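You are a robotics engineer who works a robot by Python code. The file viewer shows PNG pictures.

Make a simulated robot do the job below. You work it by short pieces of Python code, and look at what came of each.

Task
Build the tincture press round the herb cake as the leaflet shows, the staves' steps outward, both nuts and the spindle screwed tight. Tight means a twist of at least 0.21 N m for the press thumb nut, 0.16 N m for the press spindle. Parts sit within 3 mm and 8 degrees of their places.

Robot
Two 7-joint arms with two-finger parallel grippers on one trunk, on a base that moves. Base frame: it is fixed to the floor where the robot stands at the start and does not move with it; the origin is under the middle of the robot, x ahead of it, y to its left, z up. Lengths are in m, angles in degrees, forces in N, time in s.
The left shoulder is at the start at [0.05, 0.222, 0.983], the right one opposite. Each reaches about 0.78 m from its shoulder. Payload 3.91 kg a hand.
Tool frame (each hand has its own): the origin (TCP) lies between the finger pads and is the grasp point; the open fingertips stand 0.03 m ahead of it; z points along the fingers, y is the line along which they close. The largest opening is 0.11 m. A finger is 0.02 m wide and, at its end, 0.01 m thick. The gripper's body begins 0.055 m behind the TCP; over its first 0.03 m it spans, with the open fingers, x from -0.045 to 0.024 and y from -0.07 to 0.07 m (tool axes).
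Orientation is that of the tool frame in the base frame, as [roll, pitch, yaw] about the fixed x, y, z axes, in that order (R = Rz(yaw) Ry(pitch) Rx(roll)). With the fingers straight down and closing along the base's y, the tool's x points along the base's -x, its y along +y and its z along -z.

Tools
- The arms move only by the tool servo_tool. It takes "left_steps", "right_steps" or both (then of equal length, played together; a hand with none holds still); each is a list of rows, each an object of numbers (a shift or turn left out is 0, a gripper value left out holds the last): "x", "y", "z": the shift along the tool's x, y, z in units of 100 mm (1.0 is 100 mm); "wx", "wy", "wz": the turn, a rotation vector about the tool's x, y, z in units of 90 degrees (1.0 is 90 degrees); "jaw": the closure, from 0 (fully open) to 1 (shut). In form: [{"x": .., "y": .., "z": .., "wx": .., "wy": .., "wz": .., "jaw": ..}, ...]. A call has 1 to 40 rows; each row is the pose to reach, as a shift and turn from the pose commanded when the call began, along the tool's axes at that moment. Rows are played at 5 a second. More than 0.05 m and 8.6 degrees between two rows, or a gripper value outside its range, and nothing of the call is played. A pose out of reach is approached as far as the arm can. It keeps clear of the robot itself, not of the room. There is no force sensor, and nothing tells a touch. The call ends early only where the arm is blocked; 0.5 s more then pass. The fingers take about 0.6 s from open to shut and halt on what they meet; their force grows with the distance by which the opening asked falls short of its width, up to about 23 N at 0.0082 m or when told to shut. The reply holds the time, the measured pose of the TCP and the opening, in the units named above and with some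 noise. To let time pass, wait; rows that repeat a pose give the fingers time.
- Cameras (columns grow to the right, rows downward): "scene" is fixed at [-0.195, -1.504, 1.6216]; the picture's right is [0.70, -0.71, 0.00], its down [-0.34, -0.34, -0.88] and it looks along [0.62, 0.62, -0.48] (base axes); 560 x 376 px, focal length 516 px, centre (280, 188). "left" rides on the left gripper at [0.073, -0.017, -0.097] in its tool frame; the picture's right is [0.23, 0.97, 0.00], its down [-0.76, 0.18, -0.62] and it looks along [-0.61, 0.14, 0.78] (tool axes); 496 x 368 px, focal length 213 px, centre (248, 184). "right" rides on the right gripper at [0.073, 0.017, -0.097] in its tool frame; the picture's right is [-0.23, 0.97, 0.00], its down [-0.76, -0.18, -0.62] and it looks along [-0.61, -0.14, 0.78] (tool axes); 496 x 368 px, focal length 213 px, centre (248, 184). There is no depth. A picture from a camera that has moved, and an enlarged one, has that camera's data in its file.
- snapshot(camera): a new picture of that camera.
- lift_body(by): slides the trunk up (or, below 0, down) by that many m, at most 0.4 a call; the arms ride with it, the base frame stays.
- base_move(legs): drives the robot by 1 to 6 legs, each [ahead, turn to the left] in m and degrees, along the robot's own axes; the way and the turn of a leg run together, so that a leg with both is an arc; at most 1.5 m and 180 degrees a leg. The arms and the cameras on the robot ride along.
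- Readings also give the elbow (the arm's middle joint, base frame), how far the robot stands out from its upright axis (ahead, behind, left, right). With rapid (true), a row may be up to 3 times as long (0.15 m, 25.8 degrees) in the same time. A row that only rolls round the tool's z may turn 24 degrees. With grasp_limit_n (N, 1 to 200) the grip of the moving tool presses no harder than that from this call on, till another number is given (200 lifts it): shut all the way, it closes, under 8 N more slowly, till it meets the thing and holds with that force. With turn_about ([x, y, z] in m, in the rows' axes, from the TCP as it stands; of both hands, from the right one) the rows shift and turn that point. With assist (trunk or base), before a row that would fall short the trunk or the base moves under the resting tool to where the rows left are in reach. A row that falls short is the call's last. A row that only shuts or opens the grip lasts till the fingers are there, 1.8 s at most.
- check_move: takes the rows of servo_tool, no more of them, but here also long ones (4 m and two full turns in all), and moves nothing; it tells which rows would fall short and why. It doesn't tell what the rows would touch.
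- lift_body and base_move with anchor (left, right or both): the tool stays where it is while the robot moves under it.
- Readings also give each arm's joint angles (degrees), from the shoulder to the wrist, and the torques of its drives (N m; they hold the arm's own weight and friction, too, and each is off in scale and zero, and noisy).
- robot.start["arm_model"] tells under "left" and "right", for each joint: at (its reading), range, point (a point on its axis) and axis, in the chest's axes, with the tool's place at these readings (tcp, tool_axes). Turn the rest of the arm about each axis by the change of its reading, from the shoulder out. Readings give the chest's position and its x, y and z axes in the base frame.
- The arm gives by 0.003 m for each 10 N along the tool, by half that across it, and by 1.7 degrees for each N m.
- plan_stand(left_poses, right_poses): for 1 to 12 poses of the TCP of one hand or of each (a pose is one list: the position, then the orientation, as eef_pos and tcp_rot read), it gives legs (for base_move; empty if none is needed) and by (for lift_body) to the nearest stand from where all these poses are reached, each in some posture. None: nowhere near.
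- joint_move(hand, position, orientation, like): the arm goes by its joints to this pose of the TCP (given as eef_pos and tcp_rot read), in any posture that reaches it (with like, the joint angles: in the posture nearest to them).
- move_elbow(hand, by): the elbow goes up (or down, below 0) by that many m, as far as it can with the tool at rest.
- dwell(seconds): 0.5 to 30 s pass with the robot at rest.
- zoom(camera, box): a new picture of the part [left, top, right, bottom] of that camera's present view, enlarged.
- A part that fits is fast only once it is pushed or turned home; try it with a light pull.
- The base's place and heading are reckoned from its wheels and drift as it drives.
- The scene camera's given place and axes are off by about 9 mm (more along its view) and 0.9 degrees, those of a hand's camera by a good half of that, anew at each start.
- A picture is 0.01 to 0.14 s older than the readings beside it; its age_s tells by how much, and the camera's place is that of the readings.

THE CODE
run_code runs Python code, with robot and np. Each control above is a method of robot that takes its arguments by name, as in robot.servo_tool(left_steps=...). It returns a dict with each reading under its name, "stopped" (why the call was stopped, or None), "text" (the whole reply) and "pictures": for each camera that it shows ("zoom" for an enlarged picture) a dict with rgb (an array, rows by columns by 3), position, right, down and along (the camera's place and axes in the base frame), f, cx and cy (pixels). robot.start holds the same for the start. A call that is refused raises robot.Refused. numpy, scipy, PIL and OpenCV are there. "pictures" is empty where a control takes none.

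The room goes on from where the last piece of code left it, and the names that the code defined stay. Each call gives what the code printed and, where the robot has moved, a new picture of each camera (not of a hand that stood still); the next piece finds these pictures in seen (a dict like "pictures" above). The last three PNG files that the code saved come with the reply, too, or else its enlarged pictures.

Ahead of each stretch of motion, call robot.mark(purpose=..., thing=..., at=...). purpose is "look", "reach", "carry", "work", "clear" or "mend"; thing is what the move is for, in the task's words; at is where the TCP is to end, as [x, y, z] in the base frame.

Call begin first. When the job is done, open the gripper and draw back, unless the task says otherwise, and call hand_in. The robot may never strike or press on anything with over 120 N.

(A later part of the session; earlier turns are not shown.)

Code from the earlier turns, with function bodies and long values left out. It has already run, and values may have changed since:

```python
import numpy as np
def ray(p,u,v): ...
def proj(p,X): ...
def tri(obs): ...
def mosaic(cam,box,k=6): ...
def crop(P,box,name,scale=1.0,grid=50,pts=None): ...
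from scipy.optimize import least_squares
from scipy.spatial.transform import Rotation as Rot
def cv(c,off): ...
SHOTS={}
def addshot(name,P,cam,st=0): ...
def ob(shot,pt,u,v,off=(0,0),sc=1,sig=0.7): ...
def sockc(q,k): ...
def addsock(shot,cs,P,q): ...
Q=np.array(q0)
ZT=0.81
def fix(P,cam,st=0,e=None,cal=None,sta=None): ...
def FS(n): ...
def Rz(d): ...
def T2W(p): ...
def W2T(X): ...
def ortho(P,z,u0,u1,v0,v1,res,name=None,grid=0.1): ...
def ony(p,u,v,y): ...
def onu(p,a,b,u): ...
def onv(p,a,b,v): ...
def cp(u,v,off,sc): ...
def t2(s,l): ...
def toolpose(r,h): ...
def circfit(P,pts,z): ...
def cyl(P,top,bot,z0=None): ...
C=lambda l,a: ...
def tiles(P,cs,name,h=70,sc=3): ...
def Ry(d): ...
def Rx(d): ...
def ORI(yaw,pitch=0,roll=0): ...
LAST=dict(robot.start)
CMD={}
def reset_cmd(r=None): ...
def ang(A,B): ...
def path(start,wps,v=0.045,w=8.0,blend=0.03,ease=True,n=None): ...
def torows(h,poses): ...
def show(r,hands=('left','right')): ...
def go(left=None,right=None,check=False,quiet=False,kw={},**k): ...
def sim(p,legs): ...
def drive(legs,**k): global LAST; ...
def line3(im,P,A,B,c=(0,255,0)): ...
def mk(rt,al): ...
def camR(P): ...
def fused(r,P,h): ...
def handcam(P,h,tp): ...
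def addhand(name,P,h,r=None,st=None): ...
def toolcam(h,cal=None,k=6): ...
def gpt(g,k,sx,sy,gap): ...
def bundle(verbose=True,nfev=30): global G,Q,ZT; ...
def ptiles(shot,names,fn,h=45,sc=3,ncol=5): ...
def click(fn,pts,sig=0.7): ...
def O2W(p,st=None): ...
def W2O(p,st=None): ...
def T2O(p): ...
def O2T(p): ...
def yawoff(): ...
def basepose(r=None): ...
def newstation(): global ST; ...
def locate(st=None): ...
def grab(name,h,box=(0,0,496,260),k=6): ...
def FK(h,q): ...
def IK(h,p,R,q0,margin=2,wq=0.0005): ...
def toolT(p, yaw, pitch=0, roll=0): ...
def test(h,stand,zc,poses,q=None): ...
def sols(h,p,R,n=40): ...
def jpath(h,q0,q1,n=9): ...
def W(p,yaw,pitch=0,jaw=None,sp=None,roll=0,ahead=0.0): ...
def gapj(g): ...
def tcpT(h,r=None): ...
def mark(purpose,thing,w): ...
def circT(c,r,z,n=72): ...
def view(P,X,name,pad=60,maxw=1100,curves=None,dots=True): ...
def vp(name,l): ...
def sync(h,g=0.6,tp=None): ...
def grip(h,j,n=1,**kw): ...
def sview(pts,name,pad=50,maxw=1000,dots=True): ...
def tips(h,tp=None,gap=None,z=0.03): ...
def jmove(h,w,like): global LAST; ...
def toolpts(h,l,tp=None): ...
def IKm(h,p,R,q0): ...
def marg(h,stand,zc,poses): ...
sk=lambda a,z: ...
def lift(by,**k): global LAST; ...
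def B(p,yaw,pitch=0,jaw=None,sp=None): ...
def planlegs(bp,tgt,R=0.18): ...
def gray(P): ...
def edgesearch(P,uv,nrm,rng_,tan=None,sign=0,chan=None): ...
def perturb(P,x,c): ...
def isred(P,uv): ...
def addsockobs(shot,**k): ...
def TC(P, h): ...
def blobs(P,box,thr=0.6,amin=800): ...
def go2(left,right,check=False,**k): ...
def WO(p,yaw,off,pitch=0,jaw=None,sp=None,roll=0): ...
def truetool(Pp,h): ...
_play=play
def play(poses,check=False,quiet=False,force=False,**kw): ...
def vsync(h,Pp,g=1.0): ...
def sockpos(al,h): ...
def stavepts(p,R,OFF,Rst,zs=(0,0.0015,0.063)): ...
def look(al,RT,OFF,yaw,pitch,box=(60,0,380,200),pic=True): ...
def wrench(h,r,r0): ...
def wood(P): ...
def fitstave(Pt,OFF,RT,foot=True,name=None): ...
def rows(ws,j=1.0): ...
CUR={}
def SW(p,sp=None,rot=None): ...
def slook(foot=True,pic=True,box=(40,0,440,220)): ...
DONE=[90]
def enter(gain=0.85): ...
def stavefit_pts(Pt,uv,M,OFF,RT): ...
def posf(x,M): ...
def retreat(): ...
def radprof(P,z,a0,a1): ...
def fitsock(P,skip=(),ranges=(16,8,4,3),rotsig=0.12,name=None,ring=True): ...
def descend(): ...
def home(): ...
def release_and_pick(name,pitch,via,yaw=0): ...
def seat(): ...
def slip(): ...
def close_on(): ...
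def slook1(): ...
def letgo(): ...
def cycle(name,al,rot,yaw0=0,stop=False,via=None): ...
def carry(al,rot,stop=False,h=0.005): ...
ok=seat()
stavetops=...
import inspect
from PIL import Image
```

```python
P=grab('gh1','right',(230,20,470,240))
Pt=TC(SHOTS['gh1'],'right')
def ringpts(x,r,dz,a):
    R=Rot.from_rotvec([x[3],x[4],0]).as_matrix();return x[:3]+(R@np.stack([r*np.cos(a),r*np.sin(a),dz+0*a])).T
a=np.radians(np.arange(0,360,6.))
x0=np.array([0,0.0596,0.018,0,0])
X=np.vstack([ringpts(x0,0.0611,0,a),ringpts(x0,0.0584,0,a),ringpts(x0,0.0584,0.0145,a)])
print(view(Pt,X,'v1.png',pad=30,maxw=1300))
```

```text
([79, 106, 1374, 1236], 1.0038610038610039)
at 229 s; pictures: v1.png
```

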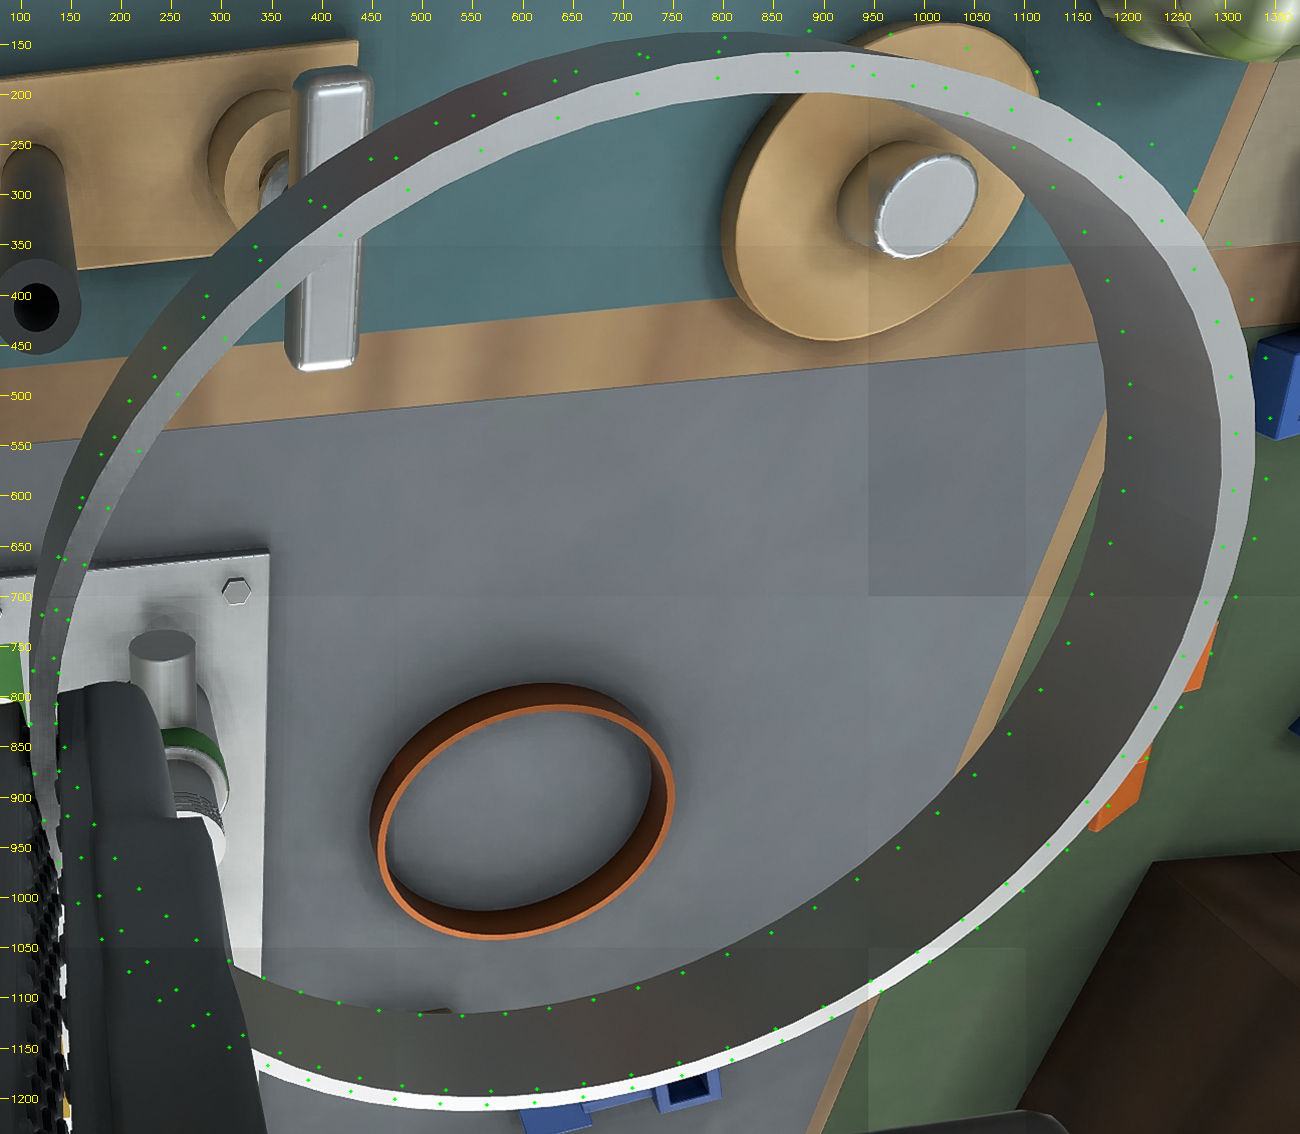

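```python
def ringfit(P,x0,edges,ranges=(24,12,6,4),prior=(0.003,0.003,0.003,0.05,0.05),free=None,name=None,thr=0.06):
    # edges: list of (r,dz,angles deg)
    x=np.r_[x0[:5],np.zeros(len(edges)*2)].astype(float)
    fs=np.array(free if free is not None else [[1e-4,1e-4]]*len(edges),float).ravel()
    def model(y,d=0): return np.vstack([ringpts(y,e[0]+y[5+2*i],e[1]+y[6+2*i],np.radians(e[2])+d) for i,e in enumerate(edges)])
    for rg in ranges:
        uv=proj(P,model(x));tn=proj(P,model(x,0.01))-uv;tn/=np.linalg.norm(tn,axis=1)[:,None];nr=np.stack([-tn[:,1],tn[:,0]],1)
        off,st,_=edgesearch(P,uv,nr,rg);m=uv+nr*off[:,None];ok=st>thr
        f=lambda y:np.r_[((proj(P,model(y)[ok])-m[ok])*nr[ok]).sum(1),(y[:5]-x0[:5])/np.array(prior),y[5:]/fs]
        s=least_squares(f,x,x_scale=1e-3,loss='cauchy',f_scale=max(1.2,rg/3));x=s.x
    e=s.fun[:ok.sum()];print('n',ok.sum(),'inl',(np.abs(e)<1.5).sum(),'med',np.median(np.abs(e)).round(2),'x mm',np.round(x[:3]*1e3,2),'tilt',np.round(np.degrees(x[3:5]),2),'dr,dz',np.round(x[5:]*1e3,2))
    if name: view(P,model(x),name,pad=30,maxw=1200)
    return x
oi=vp('v1.png',[(200,400),(400,207),(700,104),(900,100),(1100,215),(1200,375),(1220,470),(1150,690),(900,960),(600,1085),(400,1092)])
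def clickring(P,x0,sets):
    def f(y):
        r=[]
        for rr,dz,pts in sets:
            R=Rot.from_rotvec([y[3],y[4],0]).as_matrix();n=R[:,2];c=y[:3]+n*dz
            for u,v in pts:
                d=ray(P,u,v);d=d[1] if isinstance(d,tuple) else d;t=((c-P['position'])@n)/(d@n);r.append((np.linalg.norm(P['position']+t*d-c)-rr)/3e-4)
        return np.r_[r,(y-x0)/np.array([.003,.003,.003,.05,.05])]
    return least_squares(f,x0,x_scale=1e-3).x
x1=clickring(Pt,x0,[(0.0584,0,vp('v1.png',[(160,428),(400,203),(700,101),(850,92),(1100,215),(1220,470),(900,960),(600,1085),(400,1092)])),(0.0584,0.0145,vp('v1.png',[(1105,420),(1000,720),(700,970),(450,1012)]))])
print(x1)
A1=np.arange(-55,205,3.)
xg=ringfit(Pt,x1,[(0.0611,0,A1),(0.0584,0,A1),(0.0584,0.0145,np.arange(45,205,3.)),(0.0611,0.0145,np.arange(-55,5,3.))],ranges=(8,5,3),free=[[3e-4,1e-5],[3e-4,1e-5],[3e-4,1e-3],[3e-4,1e-3]],name='v1.png')
```

```text
[-0.0015  0.0589  0.0193  0.0038 -0.0054]
n 243 inl 243 med 0.12 x mm [-1.33 59.2  18.22] tilt [0.42 0.09] dr,dz [ 0.   -0.   -0.05  0.   -0.02  1.69  0.06  1.36]
at 229 s; pictures: v1.png
```

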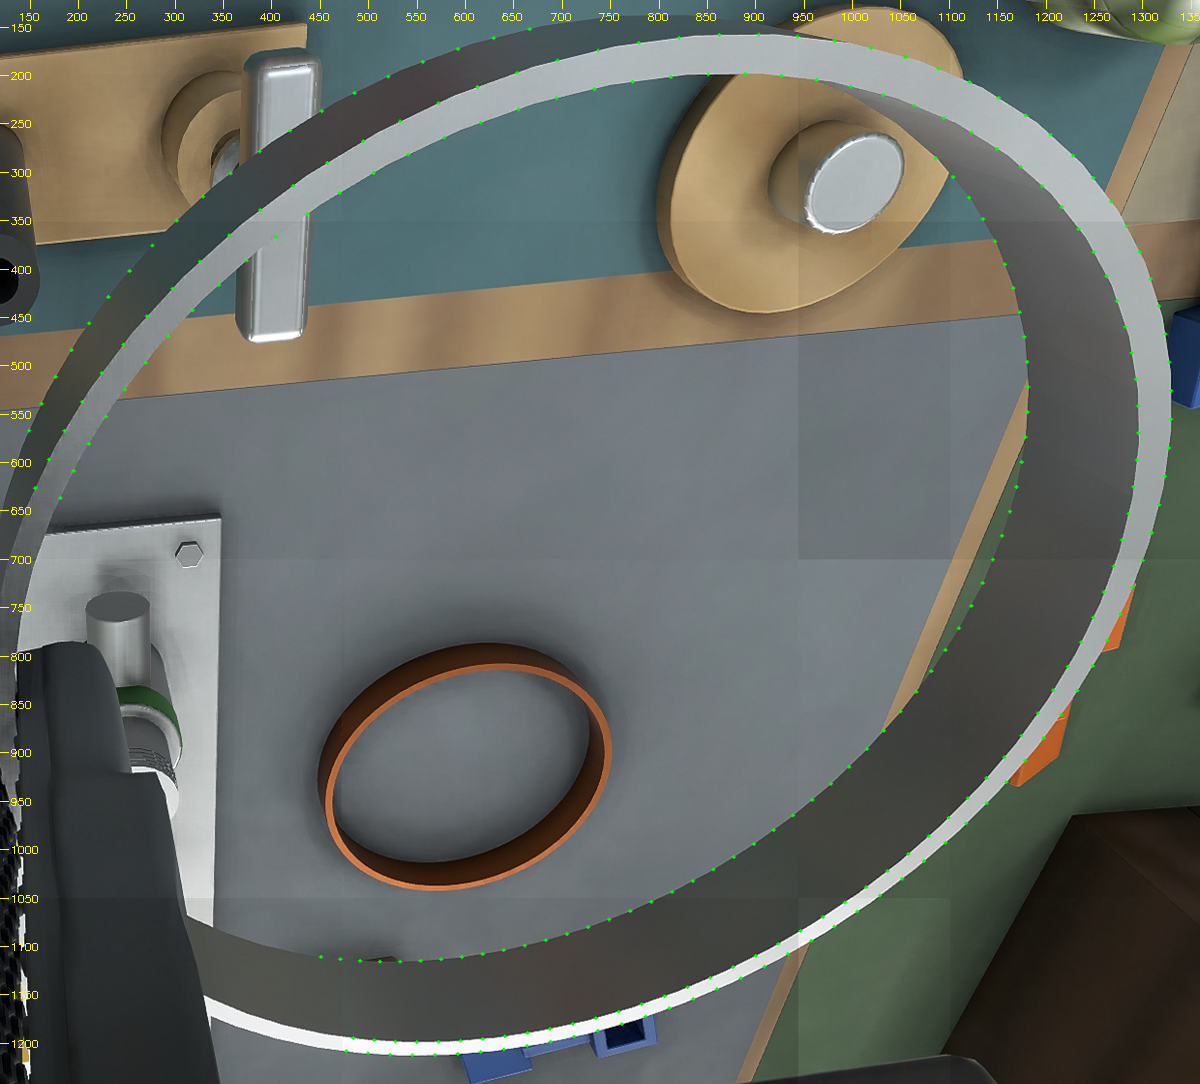

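```python
grab('over1','right',(170,0,496,230))
offg=np.array([xg[0],xg[1],xg[2]+0.016])  # hoop bottom centre in tool
wp=[WO([0.01,-0.10,1.03],-88,offg),WO([0,0,1.008],-90,offg),WO([0,0,0.975],-90,offg,sp=0.02),WO([0,0,0.918],-90,offg,sp=0.03)]
print(go(right=wp,check=True))
test('right',basepose(),LAST['chest position'][2],[([-0.045,-0.1,1.06],-88,0),([-0.059,0,1.04],-90,0),([-0.059,0,0.94],-90,0)])
print([np.round(O2T(p[0]),3) for p in path((*CMD['right'],1.0),wp)])
```

```text
every row is in reach
right [-0.045, -0.1, 1.06] -88 0 err 0.0 0.0 [ 155.   40. -127.  114.  -44.   85.  -27.] elbow [-0.18 -0.35  1.26]
right [-0.059, 0, 1.04] -90 0 err 0.0 0.0 [ 149.   23. -122.  109.  -39.   76.  -17.] elbow [-0.15 -0.27  1.29]
right [-0.059, 0, 0.94] -90 0 err 0.0 0.0 [ 141.   20. -129.  118.  -49.   59.  -11.] elbow [-0.12 -0.25  1.26]
[array([-0.032, -0.279,  1.11 ]), array([-0.036, -0.237,  1.1  ]), array([-0.04 , -0.196,  1.089]), array([-0.044, -0.155,  1.078]), array([-0.048, -0.113,  1.067]), array([-0.052, -0.071,  1.058]), array([-0.056, -0.029,  1.049]), array([-0.059,  0.001,  1.037]), array([-0.059,  0.001,  1.018]), array([-0.059,  0.001,  0.994]), array([-0.059,  0.001,  0.965]), array([-0.059,  0.001,  0.952])]
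at 229 s; pictures: scene, 2426_zoom.png, 2427_zoom.png, 2428_zoom.png
```

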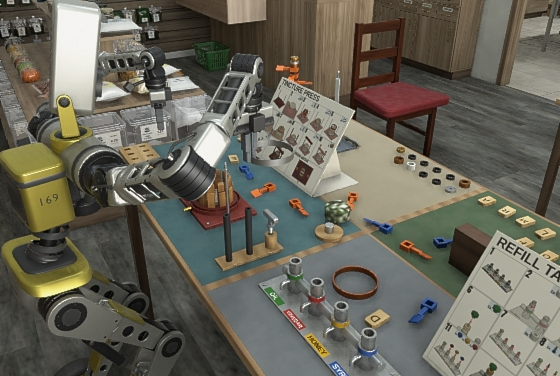

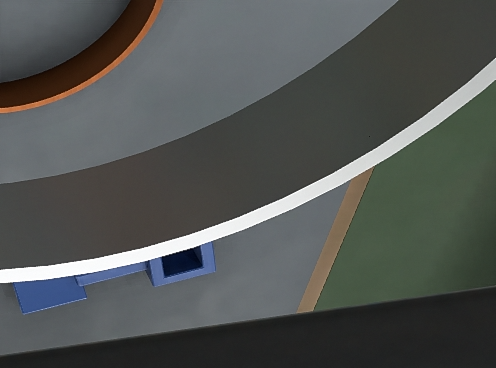

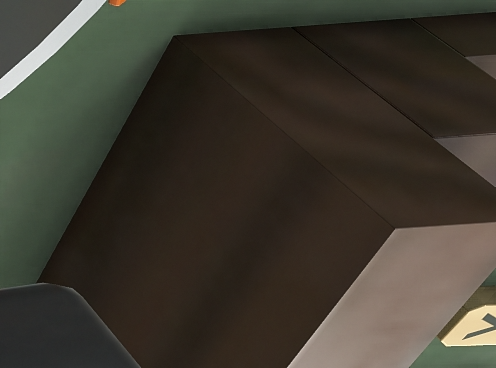

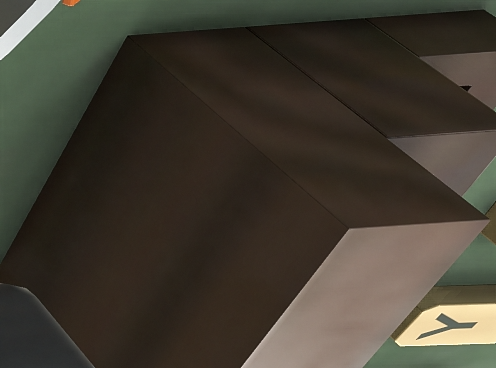

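```python
wp=[WO([0.01,-0.10,1.035],-88,offg),WO([0,0,1.014],-90,offg),WO([0,0,0.985],-90,offg,sp=0.02),WO([0,0,0.918],-90,offg,sp=0.028)]
mark('carry','grey hoop',WO([0,0,0.900],-90,offg))
go(right=wp)
P=grab('gh2','right',(200,0,496,240))
Pp,info,x=fitsock(FS('gh2'),skip=DONE,name='v1.png');print(info)
p,R=truetool(Pp,'right');print('hoop bottom centre',W2T(p+R@offg),'axis',Rz(-Q[3])@R[:,2])
```

```text
right pos [ 0.7099 -0.3164  0.9518] err mm [-0.4  1.6 -0.4] rot err [0.12 0.08 0.04] gap 0.0025 
   q [136.6, 23.5, -121.4, 117.2, -53.7, 66.3, -6.4] tq [13.91, 0.88, 3.66, -3.43, 0.03, -0.03, 0.02] elb [0.6129, -0.5686, 1.2475]
t 232.1 stopped None base [0.3703, -0.239, -0.7] chest [0.3695, -0.2397, 1.0518] out [0.423, 0.293, 0.484, 0.392]
{'n': 61, 'inl': 61, 'ring': 61, 'med': 0.25, 'd': array([ 0.09,  0.19, -0.27]), 'rot': array([-0.01,  0.02,  0.  ]), 'ks': []}
hoop bottom centre [-0.0012  0.0012  0.9177] axis [ 0.0002  0.001  -1.    ]
at 232 s; pictures: scene, right, v1.png
```

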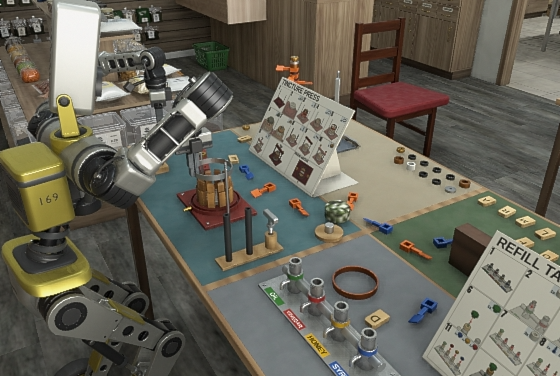

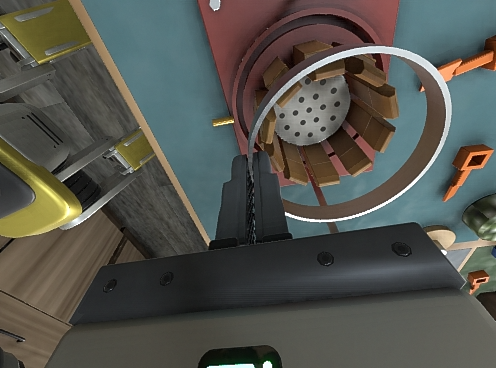

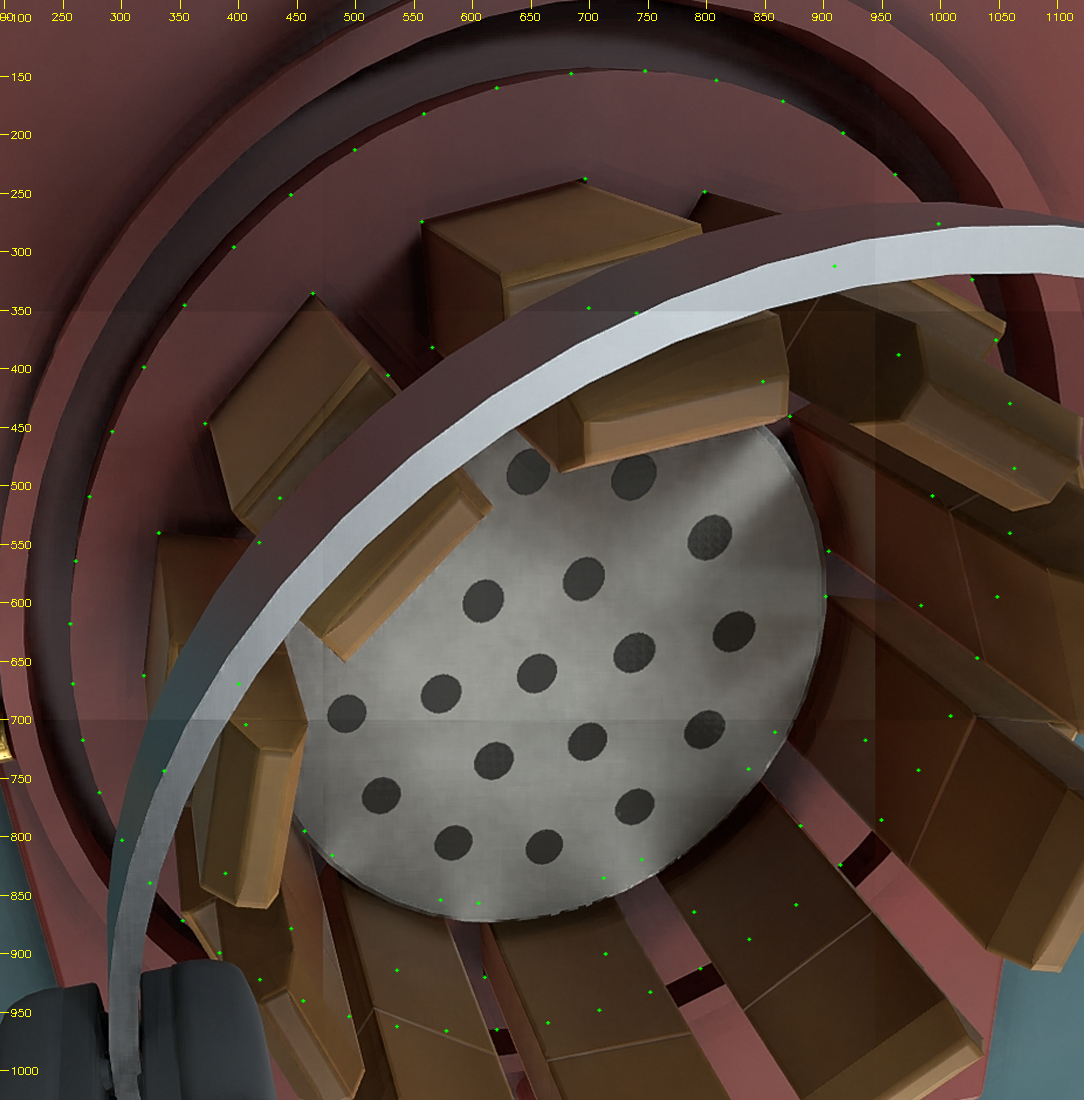

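```python
corr=np.array([0.0010,-0.0010,0])
go(right=[WO(np.r_[0,0,0.908]+corr,-90,offg,sp=0.012),WO(np.r_[0,0,0.9002]+corr,-90,offg,sp=0.006)])
P=grab('gh3','right',(200,0,496,240))
Pp,info,x=fitsock(FS('gh3'),skip=DONE,name='v1.png');print(info)
p,R=truetool(Pp,'right');print('hoop bottom centre',W2T(p+R@offg),'axis',Rz(-Q[3])@R[:,2])
```

```text
right pos [ 0.7096 -0.3182  0.9334] err mm [-1.5  1.  -1. ] rot err [0.02 0.1  0.04] gap 0.0025 
   q [135.0, 23.2, -122.9, 118.5, -56.1, 63.9, -5.2] tq [13.79, 0.73, 3.52, -3.12, 0.02, -0.1, 0.0] elb [0.6221, -0.5678, 1.2406]
t 233.2 stopped None base [0.3703, -0.239, -0.7] chest [0.3695, -0.2397, 1.0518] out [0.423, 0.293, 0.484, 0.391]
{'n': 60, 'inl': 60, 'ring': 60, 'med': 0.3, 'd': array([0.17, 0.07, 0.61]), 'rot': array([-0.01,  0.01, -0.  ]), 'ks': []}
hoop bottom centre [-0.0012 -0.0008  0.9002] axis [-0.0006 -0.0007 -1.    ]
at 233 s; pictures: scene, right, v1.png
```

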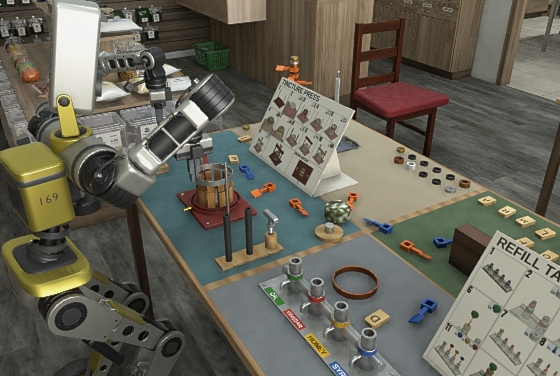

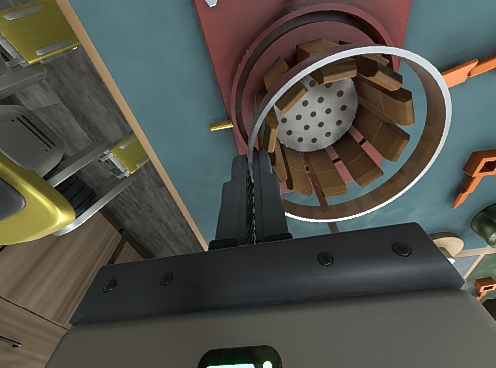

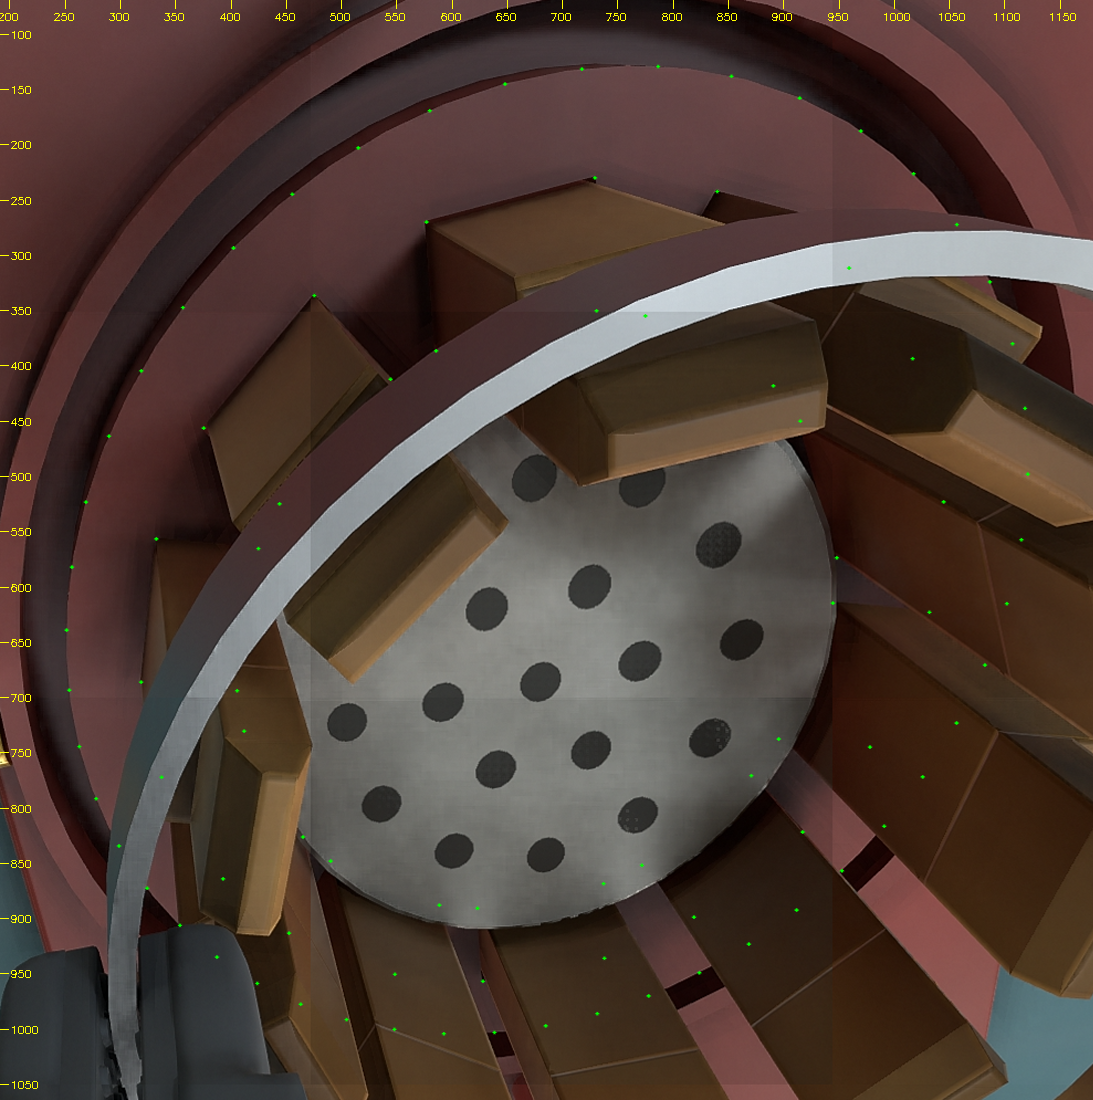

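```python
corr=corr+[0.0011,0.0006,0]
w=WO(np.r_[0,0,0.9002]+corr,-90,offg)
play({'right':rows([w,w])},quiet=True)
P=grab('gh4','right',(200,0,496,240))
Pp,info,x=fitsock(FS('gh4'),skip=DONE)
p,R=truetool(Pp,'right');c=W2T(p+R@offg);print('hoop bottom centre',c)
if np.hypot(*c[:2])<0.0012:
    mark('clear','grey hoop',w)
    grip('right',gapj(0.03))
    P=grab('gh5','right',(200,0,496,240));Image.fromarray(P['rgb']).resize((1184,960)).save('v1.png')
```

```text
hoop bottom centre [-0.     -0.0003  0.8996]
right pos [ 0.7118 -0.3176  0.935 ] err mm [-0.4  1.2  0.6] rot err [0.02 0.1  0.14] gap 0.0299 
   q [134.7, 23.0, -122.9, 117.9, -56.2, 64.0, -5.5] tq [14.14, -0.2, 3.36, -2.78, 0.02, -0.09, 0.03] elb [0.6255, -0.5651, 1.2424]
t 234.3 stopped None base [0.3703, -0.239, -0.7] chest [0.3694, -0.2397, 1.0519] out [0.423, 0.293, 0.484, 0.39]
at 235 s; pictures: scene, right, v1.png
```

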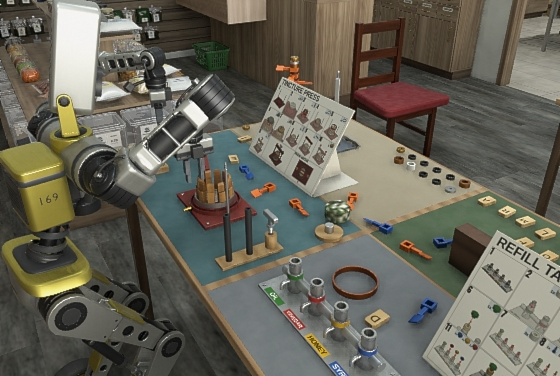

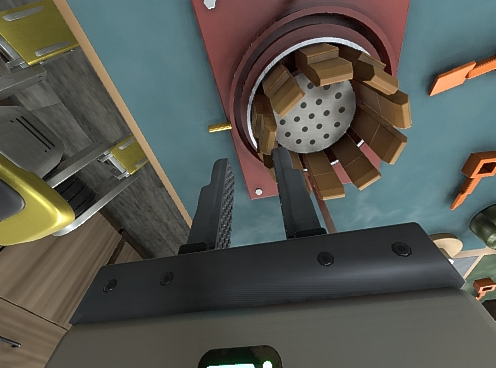

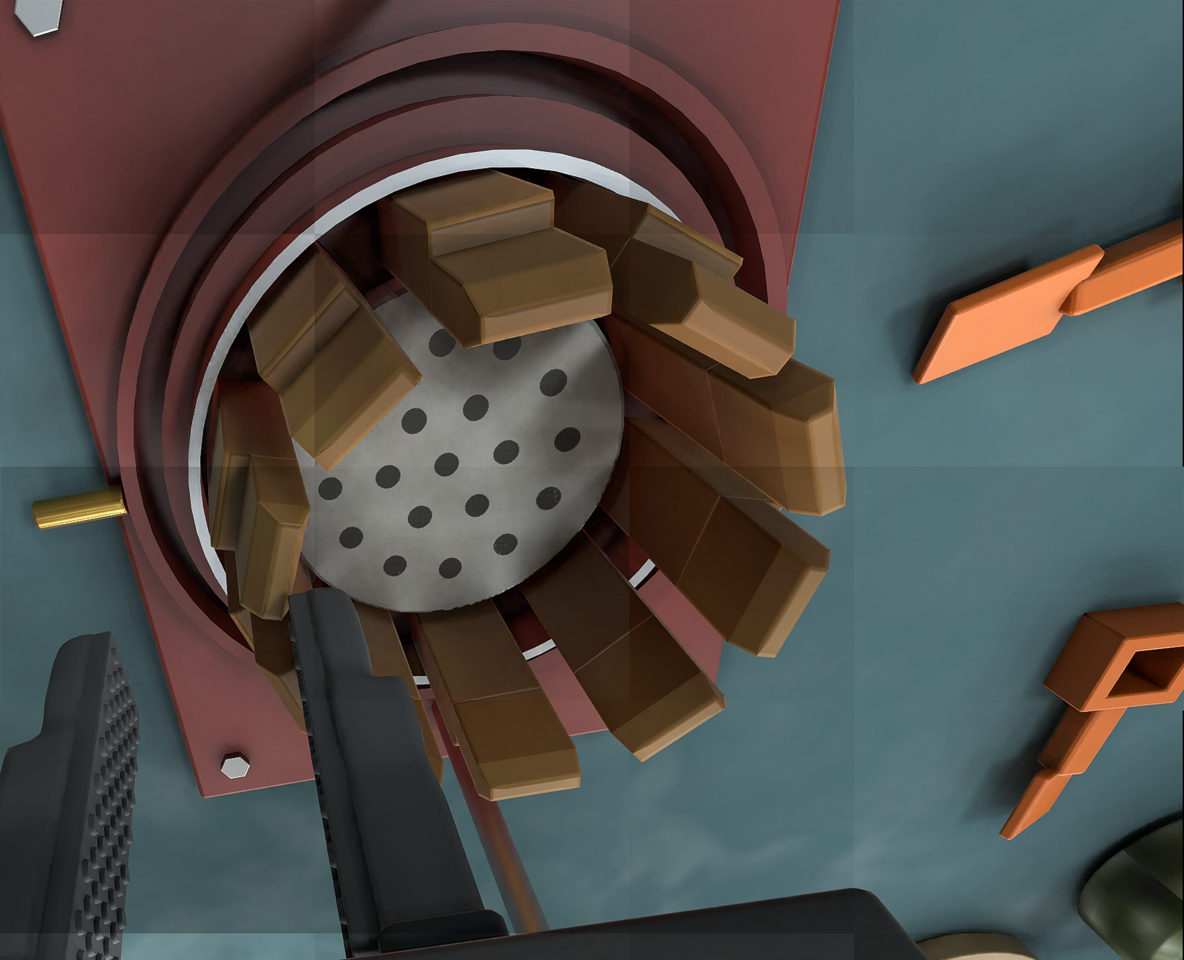

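```python
def toT(P):
    o=dict(P);Rr=Rz(-Q[3]);o.update(position=W2T(P['position']),right=Rr@P['right'],down=Rr@P['down'],along=Rr@P['along']);return o
Pp,info,x=fitsock(FS('gh5'),skip=DONE);print(info)
PT=toT(Pp)
xr=ringfit(PT,np.array([0,0,0.8425,0,0.]),[(0.0611,0,np.arange(70,185,3.)),(0.0584,0,np.arange(70,185,3.))],ranges=(10,6,3),prior=(.001,.001,.003,.01,.01),name='v1.png')
PO=toT(FS('over1'))
xc=ringfit(PO,np.array([0.138,-0.523,ZT+0.016,0,0.]),[(0.0554,0,np.arange(0,360,4.))],ranges=(1,),prior=(1e-5,1e-5,1e-5,1e-5,1e-5),name='v2.png')
```

```text
{'n': 60, 'inl': 60, 'ring': 60, 'med': 0.3, 'd': array([-0.2 , -0.35, -0.87]), 'rot': array([-0.,  0., -0.]), 'ks': []}
n 78 inl 78 med 0.05 x mm [ -0.54  -0.81 840.16] tilt [-0.05 -0.08] dr,dz [ 0.05 -0.   -0.08  0.  ]
Traceback (most recent call last):
  File "code107", line 7, in <module>
    xc=ringfit(PO,np.array([0.138,-0.523,ZT+0.016,0,0.]),[(0.0554,0,np.arange(0,360,4.))],ranges=(1,),prior=(1e-5,1e-5,1e-5,1e-5,1e-5),name='v2.png')
  File "code102", line 8, in ringfit
    off,st,_=edgesearch(P,uv,nr,rg);m=uv+nr*off[:,None];ok=st>thr
             ~~~~~~~~~~^^^^^^^^^^^^
  File "code53", line 18, in edgesearch
    i=np.clip(np.argmax(s2,1),1,len(tt)-2);k=np.arange(len(uv));a,b,c=s[k,i-1],s[k,i],s[k,i+1]
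                                                                      ~^^^^^^^
IndexError: index -2 is out of bounds for axis 1 with size 1
at 235 s; pictures: v1.png
```

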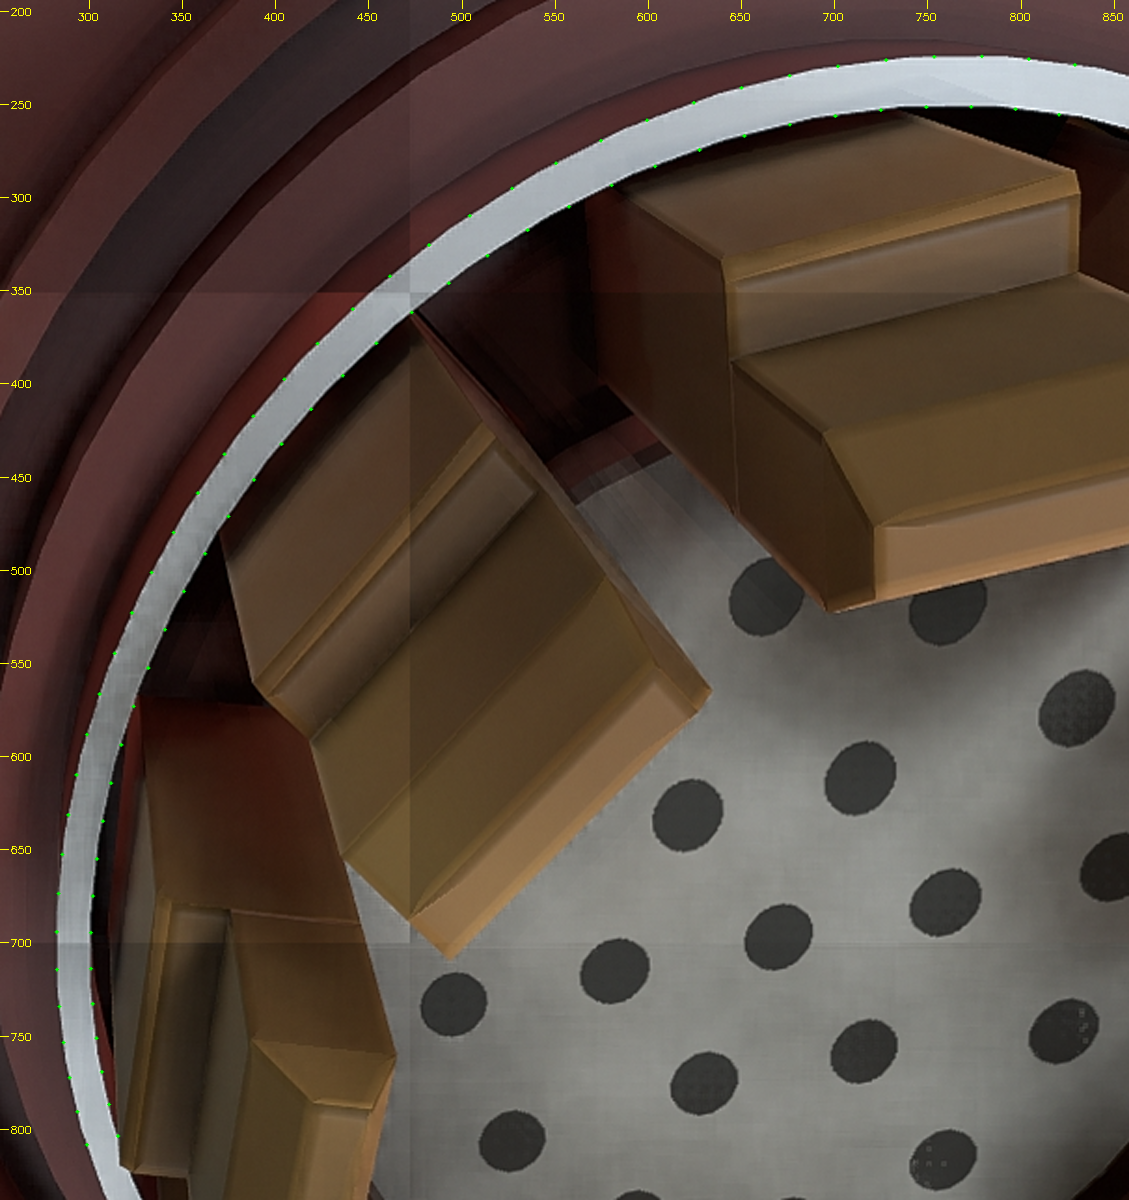

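```python
a=np.radians(np.arange(0,360,10.))
print(view(PO,ringpts(np.array([0.138,-0.523,ZT+0.016,0,0.]),0.0554,0,a),'v2.png',pad=40))
```

```text
([777, 886, 1152, 1201], 2.933333333333333)
at 235 s; pictures: v2.png
```

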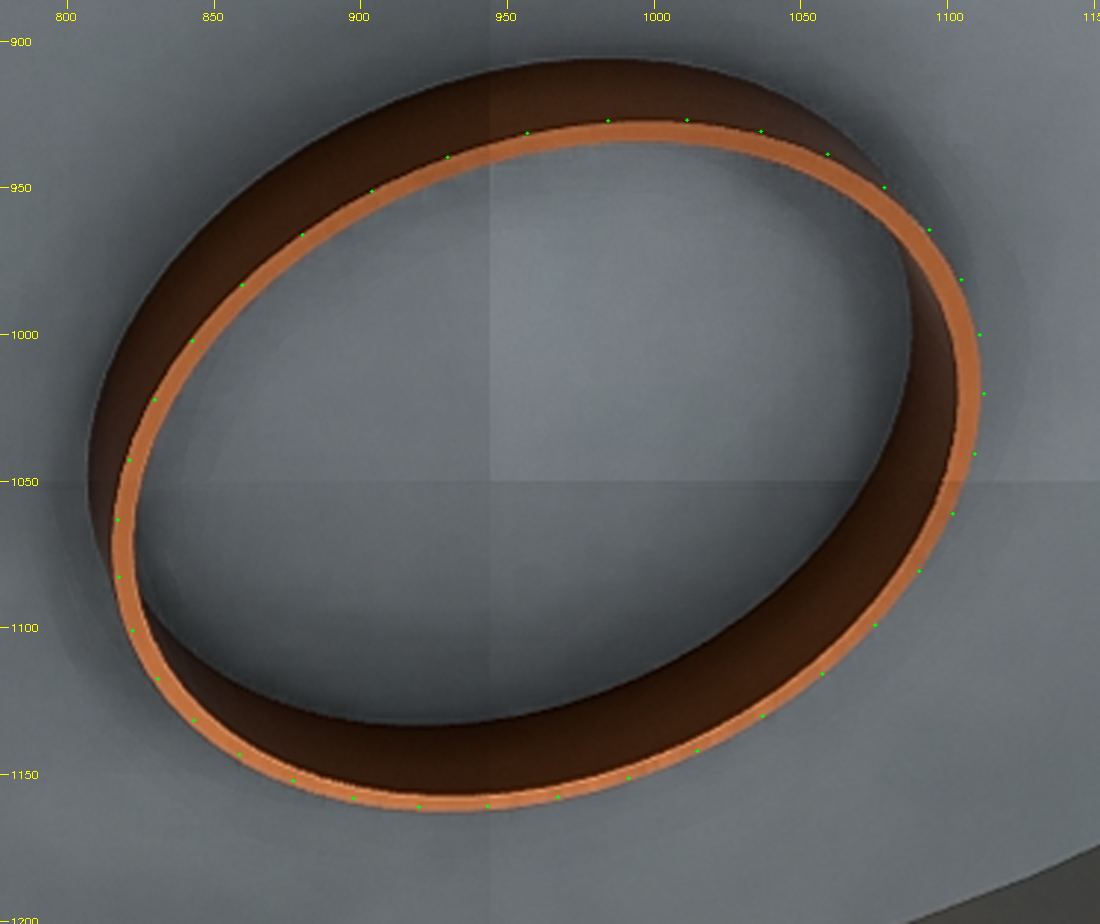

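```python
AA=np.arange(0,360,4.)
xc=ringfit(PO,np.array([0.1375,-0.5235,ZT+0.015,0,0.]),[(0.0554,0,AA),(0.0526,0,AA),(0.0554,-0.015,np.arange(70,170,4.)),(0.0526,-0.015,np.arange(240,350,4.))],ranges=(4,3),prior=(.003,.003,.0005,.001,.001),free=[[1e-3,1e-5],[1e-3,1e-5],[1e-4,1e-3],[1e-4,1e-3]],name='v2.png')
bp=basepose();zc=LAST['chest position'][2]
for y in(-70,-90,-110,-125):
    p=xc[:3]-0.054*Rz(y)@[0,1,0];p[2]=0.834
    print(y,np.round(p,3),marg('right',bp,zc,[(p,y,0),(p+[0,0,0.1],y,0),(p+[0,0,0.2],y,0)]))
    test('right',bp,zc,[([-0.0,-0.28,1.03],y,0),(np.round(p,3),y,0)])
```

```text
n 233 inl 233 med 0.06 x mm [ 137.91 -524.13  815.58] tilt [-0.02 -0.01] dr,dz [ 0.23  0.    0.22 -0.    0.02 -0.91 -0.   -0.33]
-70 [ 0.087 -0.543  0.834] 6:31 6:16 6:6
right [-0.0, -0.28, 1.03] -70 0 err 0.0 0.0 [ 150.   73. -126.  109.  -68.  105.  -66.] elbow [-0.21 -0.46  1.14]
right [ 0.087 -0.543  0.834] -70 0 err 0.0 0.0 [ 117.   74. -137.   55.  -72.   77. -124.] elbow [-0.18 -0.46  1.08]
-90 [ 0.084 -0.524  0.834] 6:31 6:16 6:6
right [-0.0, -0.28, 1.03] -90 0 err 0.0 0.0 [ 151.   72. -128.  109.  -67.  105.  -46.] elbow [-0.21 -0.46  1.14]
right [ 0.084 -0.524  0.834] -90 0 err 0.0 0.0 [ 121.   76. -140.   62.  -74.   77.  -99.] elbow [-0.19 -0.46  1.08]
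-110 [ 0.087 -0.506  0.834] 6:31 6:16 6:6
right [-0.0, -0.28, 1.03] -110 0 err 0.0 0.0 [ 153.   72. -130.  109.  -67.  104.  -26.] elbow [-0.21 -0.46  1.14]
right [ 0.087 -0.506  0.834] -110 0 err 0.0 0.0 [ 123.   75. -142.   66.  -74.   76.  -75.] elbow [-0.19 -0.46  1.09]
-125 [ 0.094 -0.493  0.834] 6:31 6:16 6:6
right [-0.0, -0.28, 1.03] -125 0 err 0.0 0.0 [ 155.   71. -132.  109.  -66.  103.  -12.] elbow [-0.21 -0.46  1.15]
right [ 0.094 -0.493  0.834] -125 0 err 0.0 0.0 [ 123.   73. -143.   67.  -73.   75.  -58.] elbow [-0.18 -0.46  1.09]
at 235 s; pictures: v2.png
```

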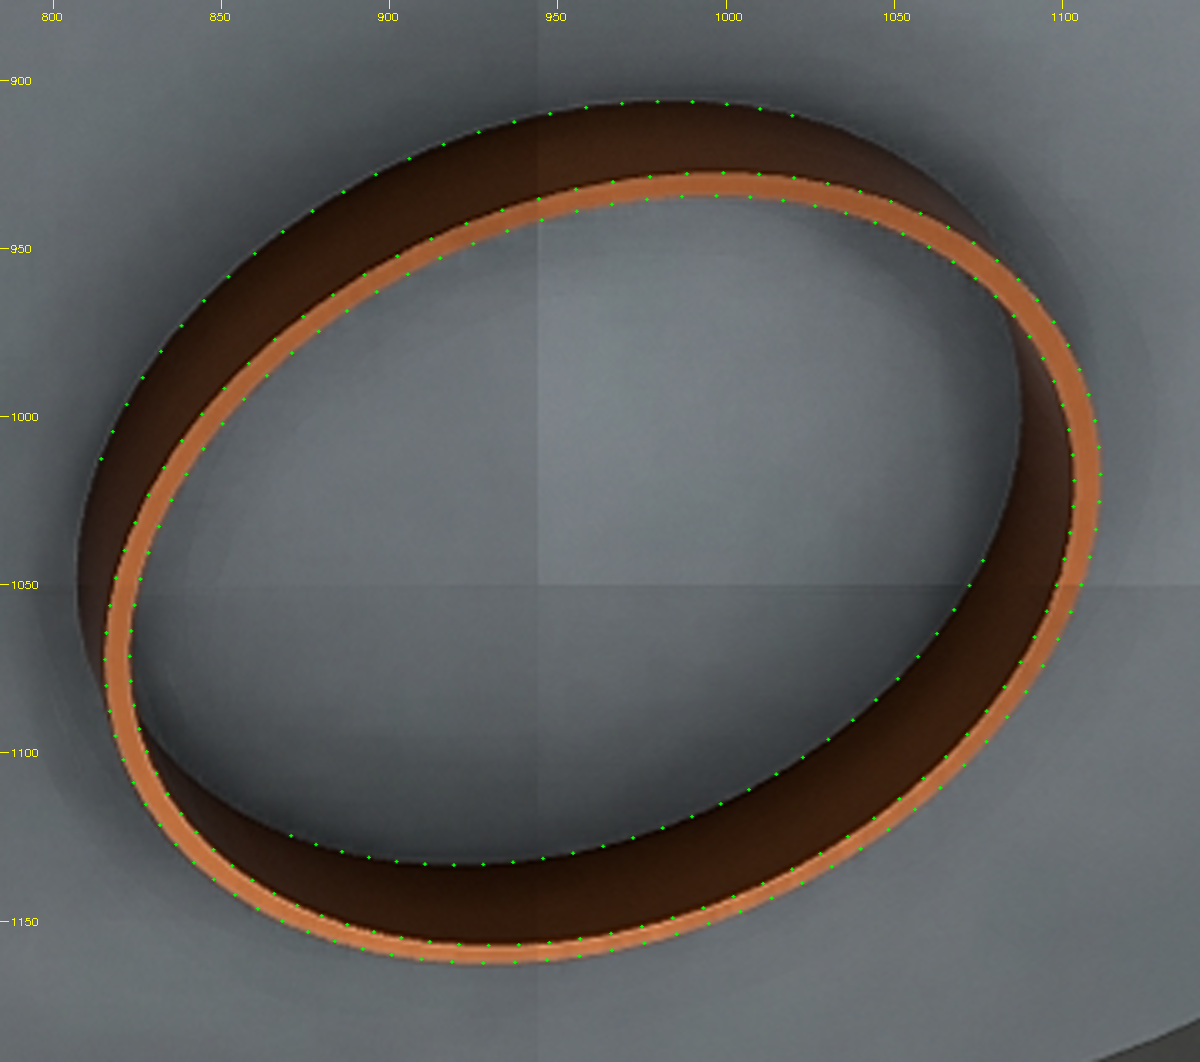

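```python
yc=-110
pc=xc[:3]-0.0542*Rz(yc)@[0,1,0];pc[2]=0.8365
wp=[W([-0.060,-0.01,0.975],-90),W([-0.05,-0.13,1.025],-95),W([0.05,-0.37,1.01],-105),W(pc+[0,0.01,0.10],yc),W(pc+[0,0,0.035],yc,sp=0.03)]
mark('reach','copper hoop',W(pc,yc))
go(right=wp)
P=grab('ch1','right',(200,20,470,240));PO2=toT(FS('ch1'))
xc2=ringfit(PO2,np.r_[xc[:2],ZT+0.016,0,0],[(0.0556,0,np.arange(-150,120,4.)),(0.0528,0,np.arange(-150,120,4.))],ranges=(14,8,4,3),prior=(.003,.003,.002,.003,.003),name='v2.png')
print(tcpT('right'),pc)
```

```text
right pos [ 0.7585 -0.8447  0.8706] err mm [-1.8 -1.5 -0.9] rot err [0.02 0.22 0.34] gap 0.0299 
   q [118.1, 78.3, -123.6, 66.0, -82.6, 86.9, -74.4] tq [10.57, -6.25, 4.2, -0.7, 0.03, -0.09, 0.04] elb [0.4864, -0.7493, 1.0767]
t 238.6 stopped None base [0.3703, -0.239, -0.7] chest [0.37, -0.2403, 1.048] out [0.473, 0.293, 0.484, 0.648]
n 122 inl 122 med 0.18 x mm [ 137.71 -523.46  815.9 ] tilt [-0.    0.06] dr,dz [-0.04  0.01  0.04 -0.01]
[ 0.0855 -0.5074  0.8706] [ 0.087  -0.5056  0.8365]
at 239 s; pictures: scene, right, v2.png
```

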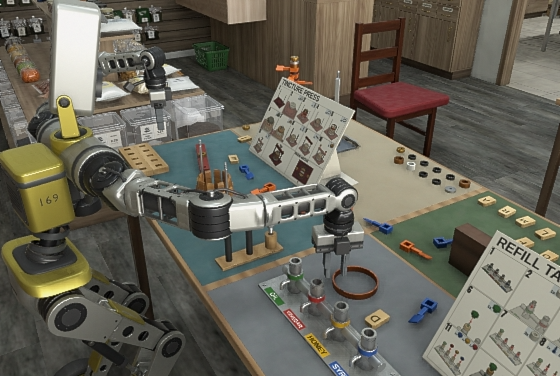

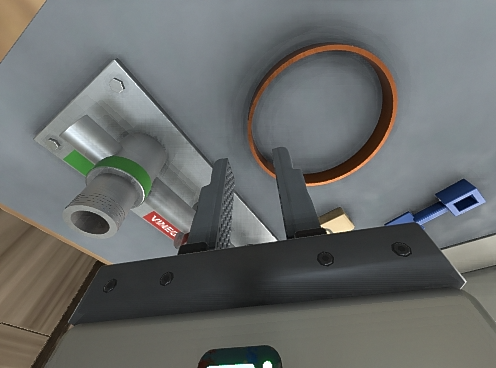

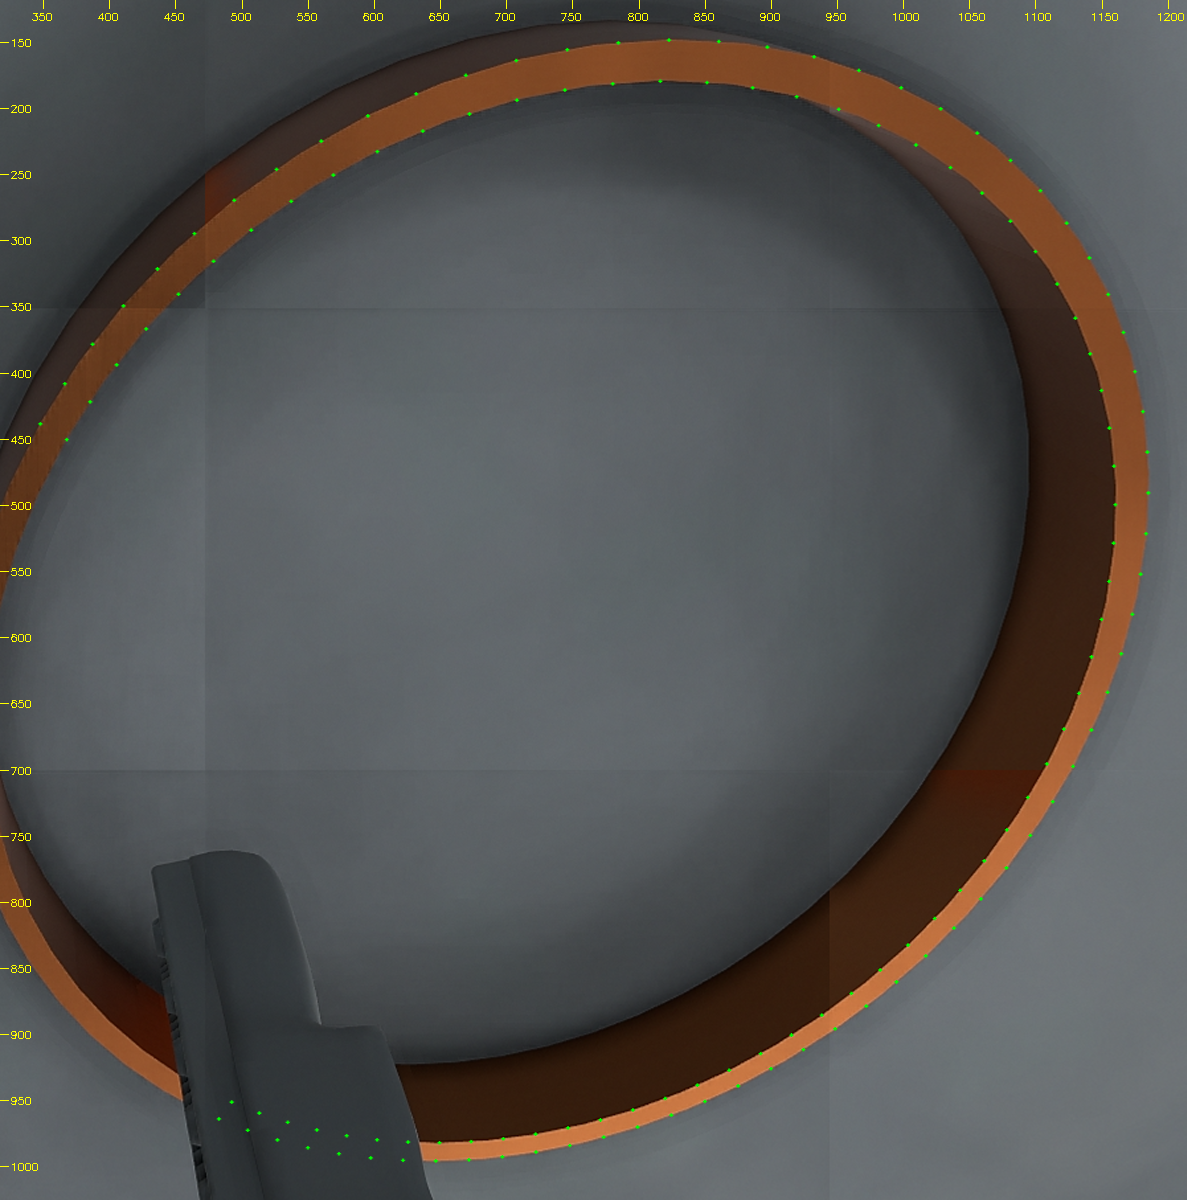

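```python
pc=xc2[:3]-0.0540*Rz(yc)@[0,1,0];pc[2]=0.8368;pc[:2]+=[0.0010,0.0014]
go(right=[W(pc+[0,0,0.012],yc,jaw=gapj(0.022),sp=0.018),W(pc,yc,jaw=gapj(0.016),sp=0.009)])
print(tcpT('right'))
grip('right',1.0,grasp_limit_n=200)
```

```text
right pos [ 0.76   -0.8413  0.8385] err mm [-1.6  0.1  1.7] rot err [0.02 0.22 0.34] gap 0.0154 
   q [113.1, 78.0, -124.3, 66.4, -81.1, 81.3, -73.9] tq [10.85, -6.07, 4.38, -0.76, 0.08, 0.0, -0.02] elb [0.4892, -0.7506, 1.0687]
t 240.1 stopped None base [0.3703, -0.239, -0.7] chest [0.37, -0.2404, 1.048] out [0.475, 0.293, 0.483, 0.645]
[ 0.0863 -0.5038  0.8385]
right pos [ 0.76   -0.8412  0.8385] err mm [-1.6  0.2  1.7] rot err [0.02 0.22 0.34] gap 0.0027 
   q [113.1, 78.0, -124.3, 66.5, -81.1, 81.3, -73.9] tq [10.52, -5.71, 4.32, -1.0, 0.05, -0.07, -0.02] elb [0.4892, -0.7506, 1.0687]
t 240.4 stopped None base [0.3703, -0.239, -0.7] chest [0.37, -0.2404, 1.048] out [0.475, 0.293, 0.483, 0.645]
at 240 s; pictures: scene, right
```

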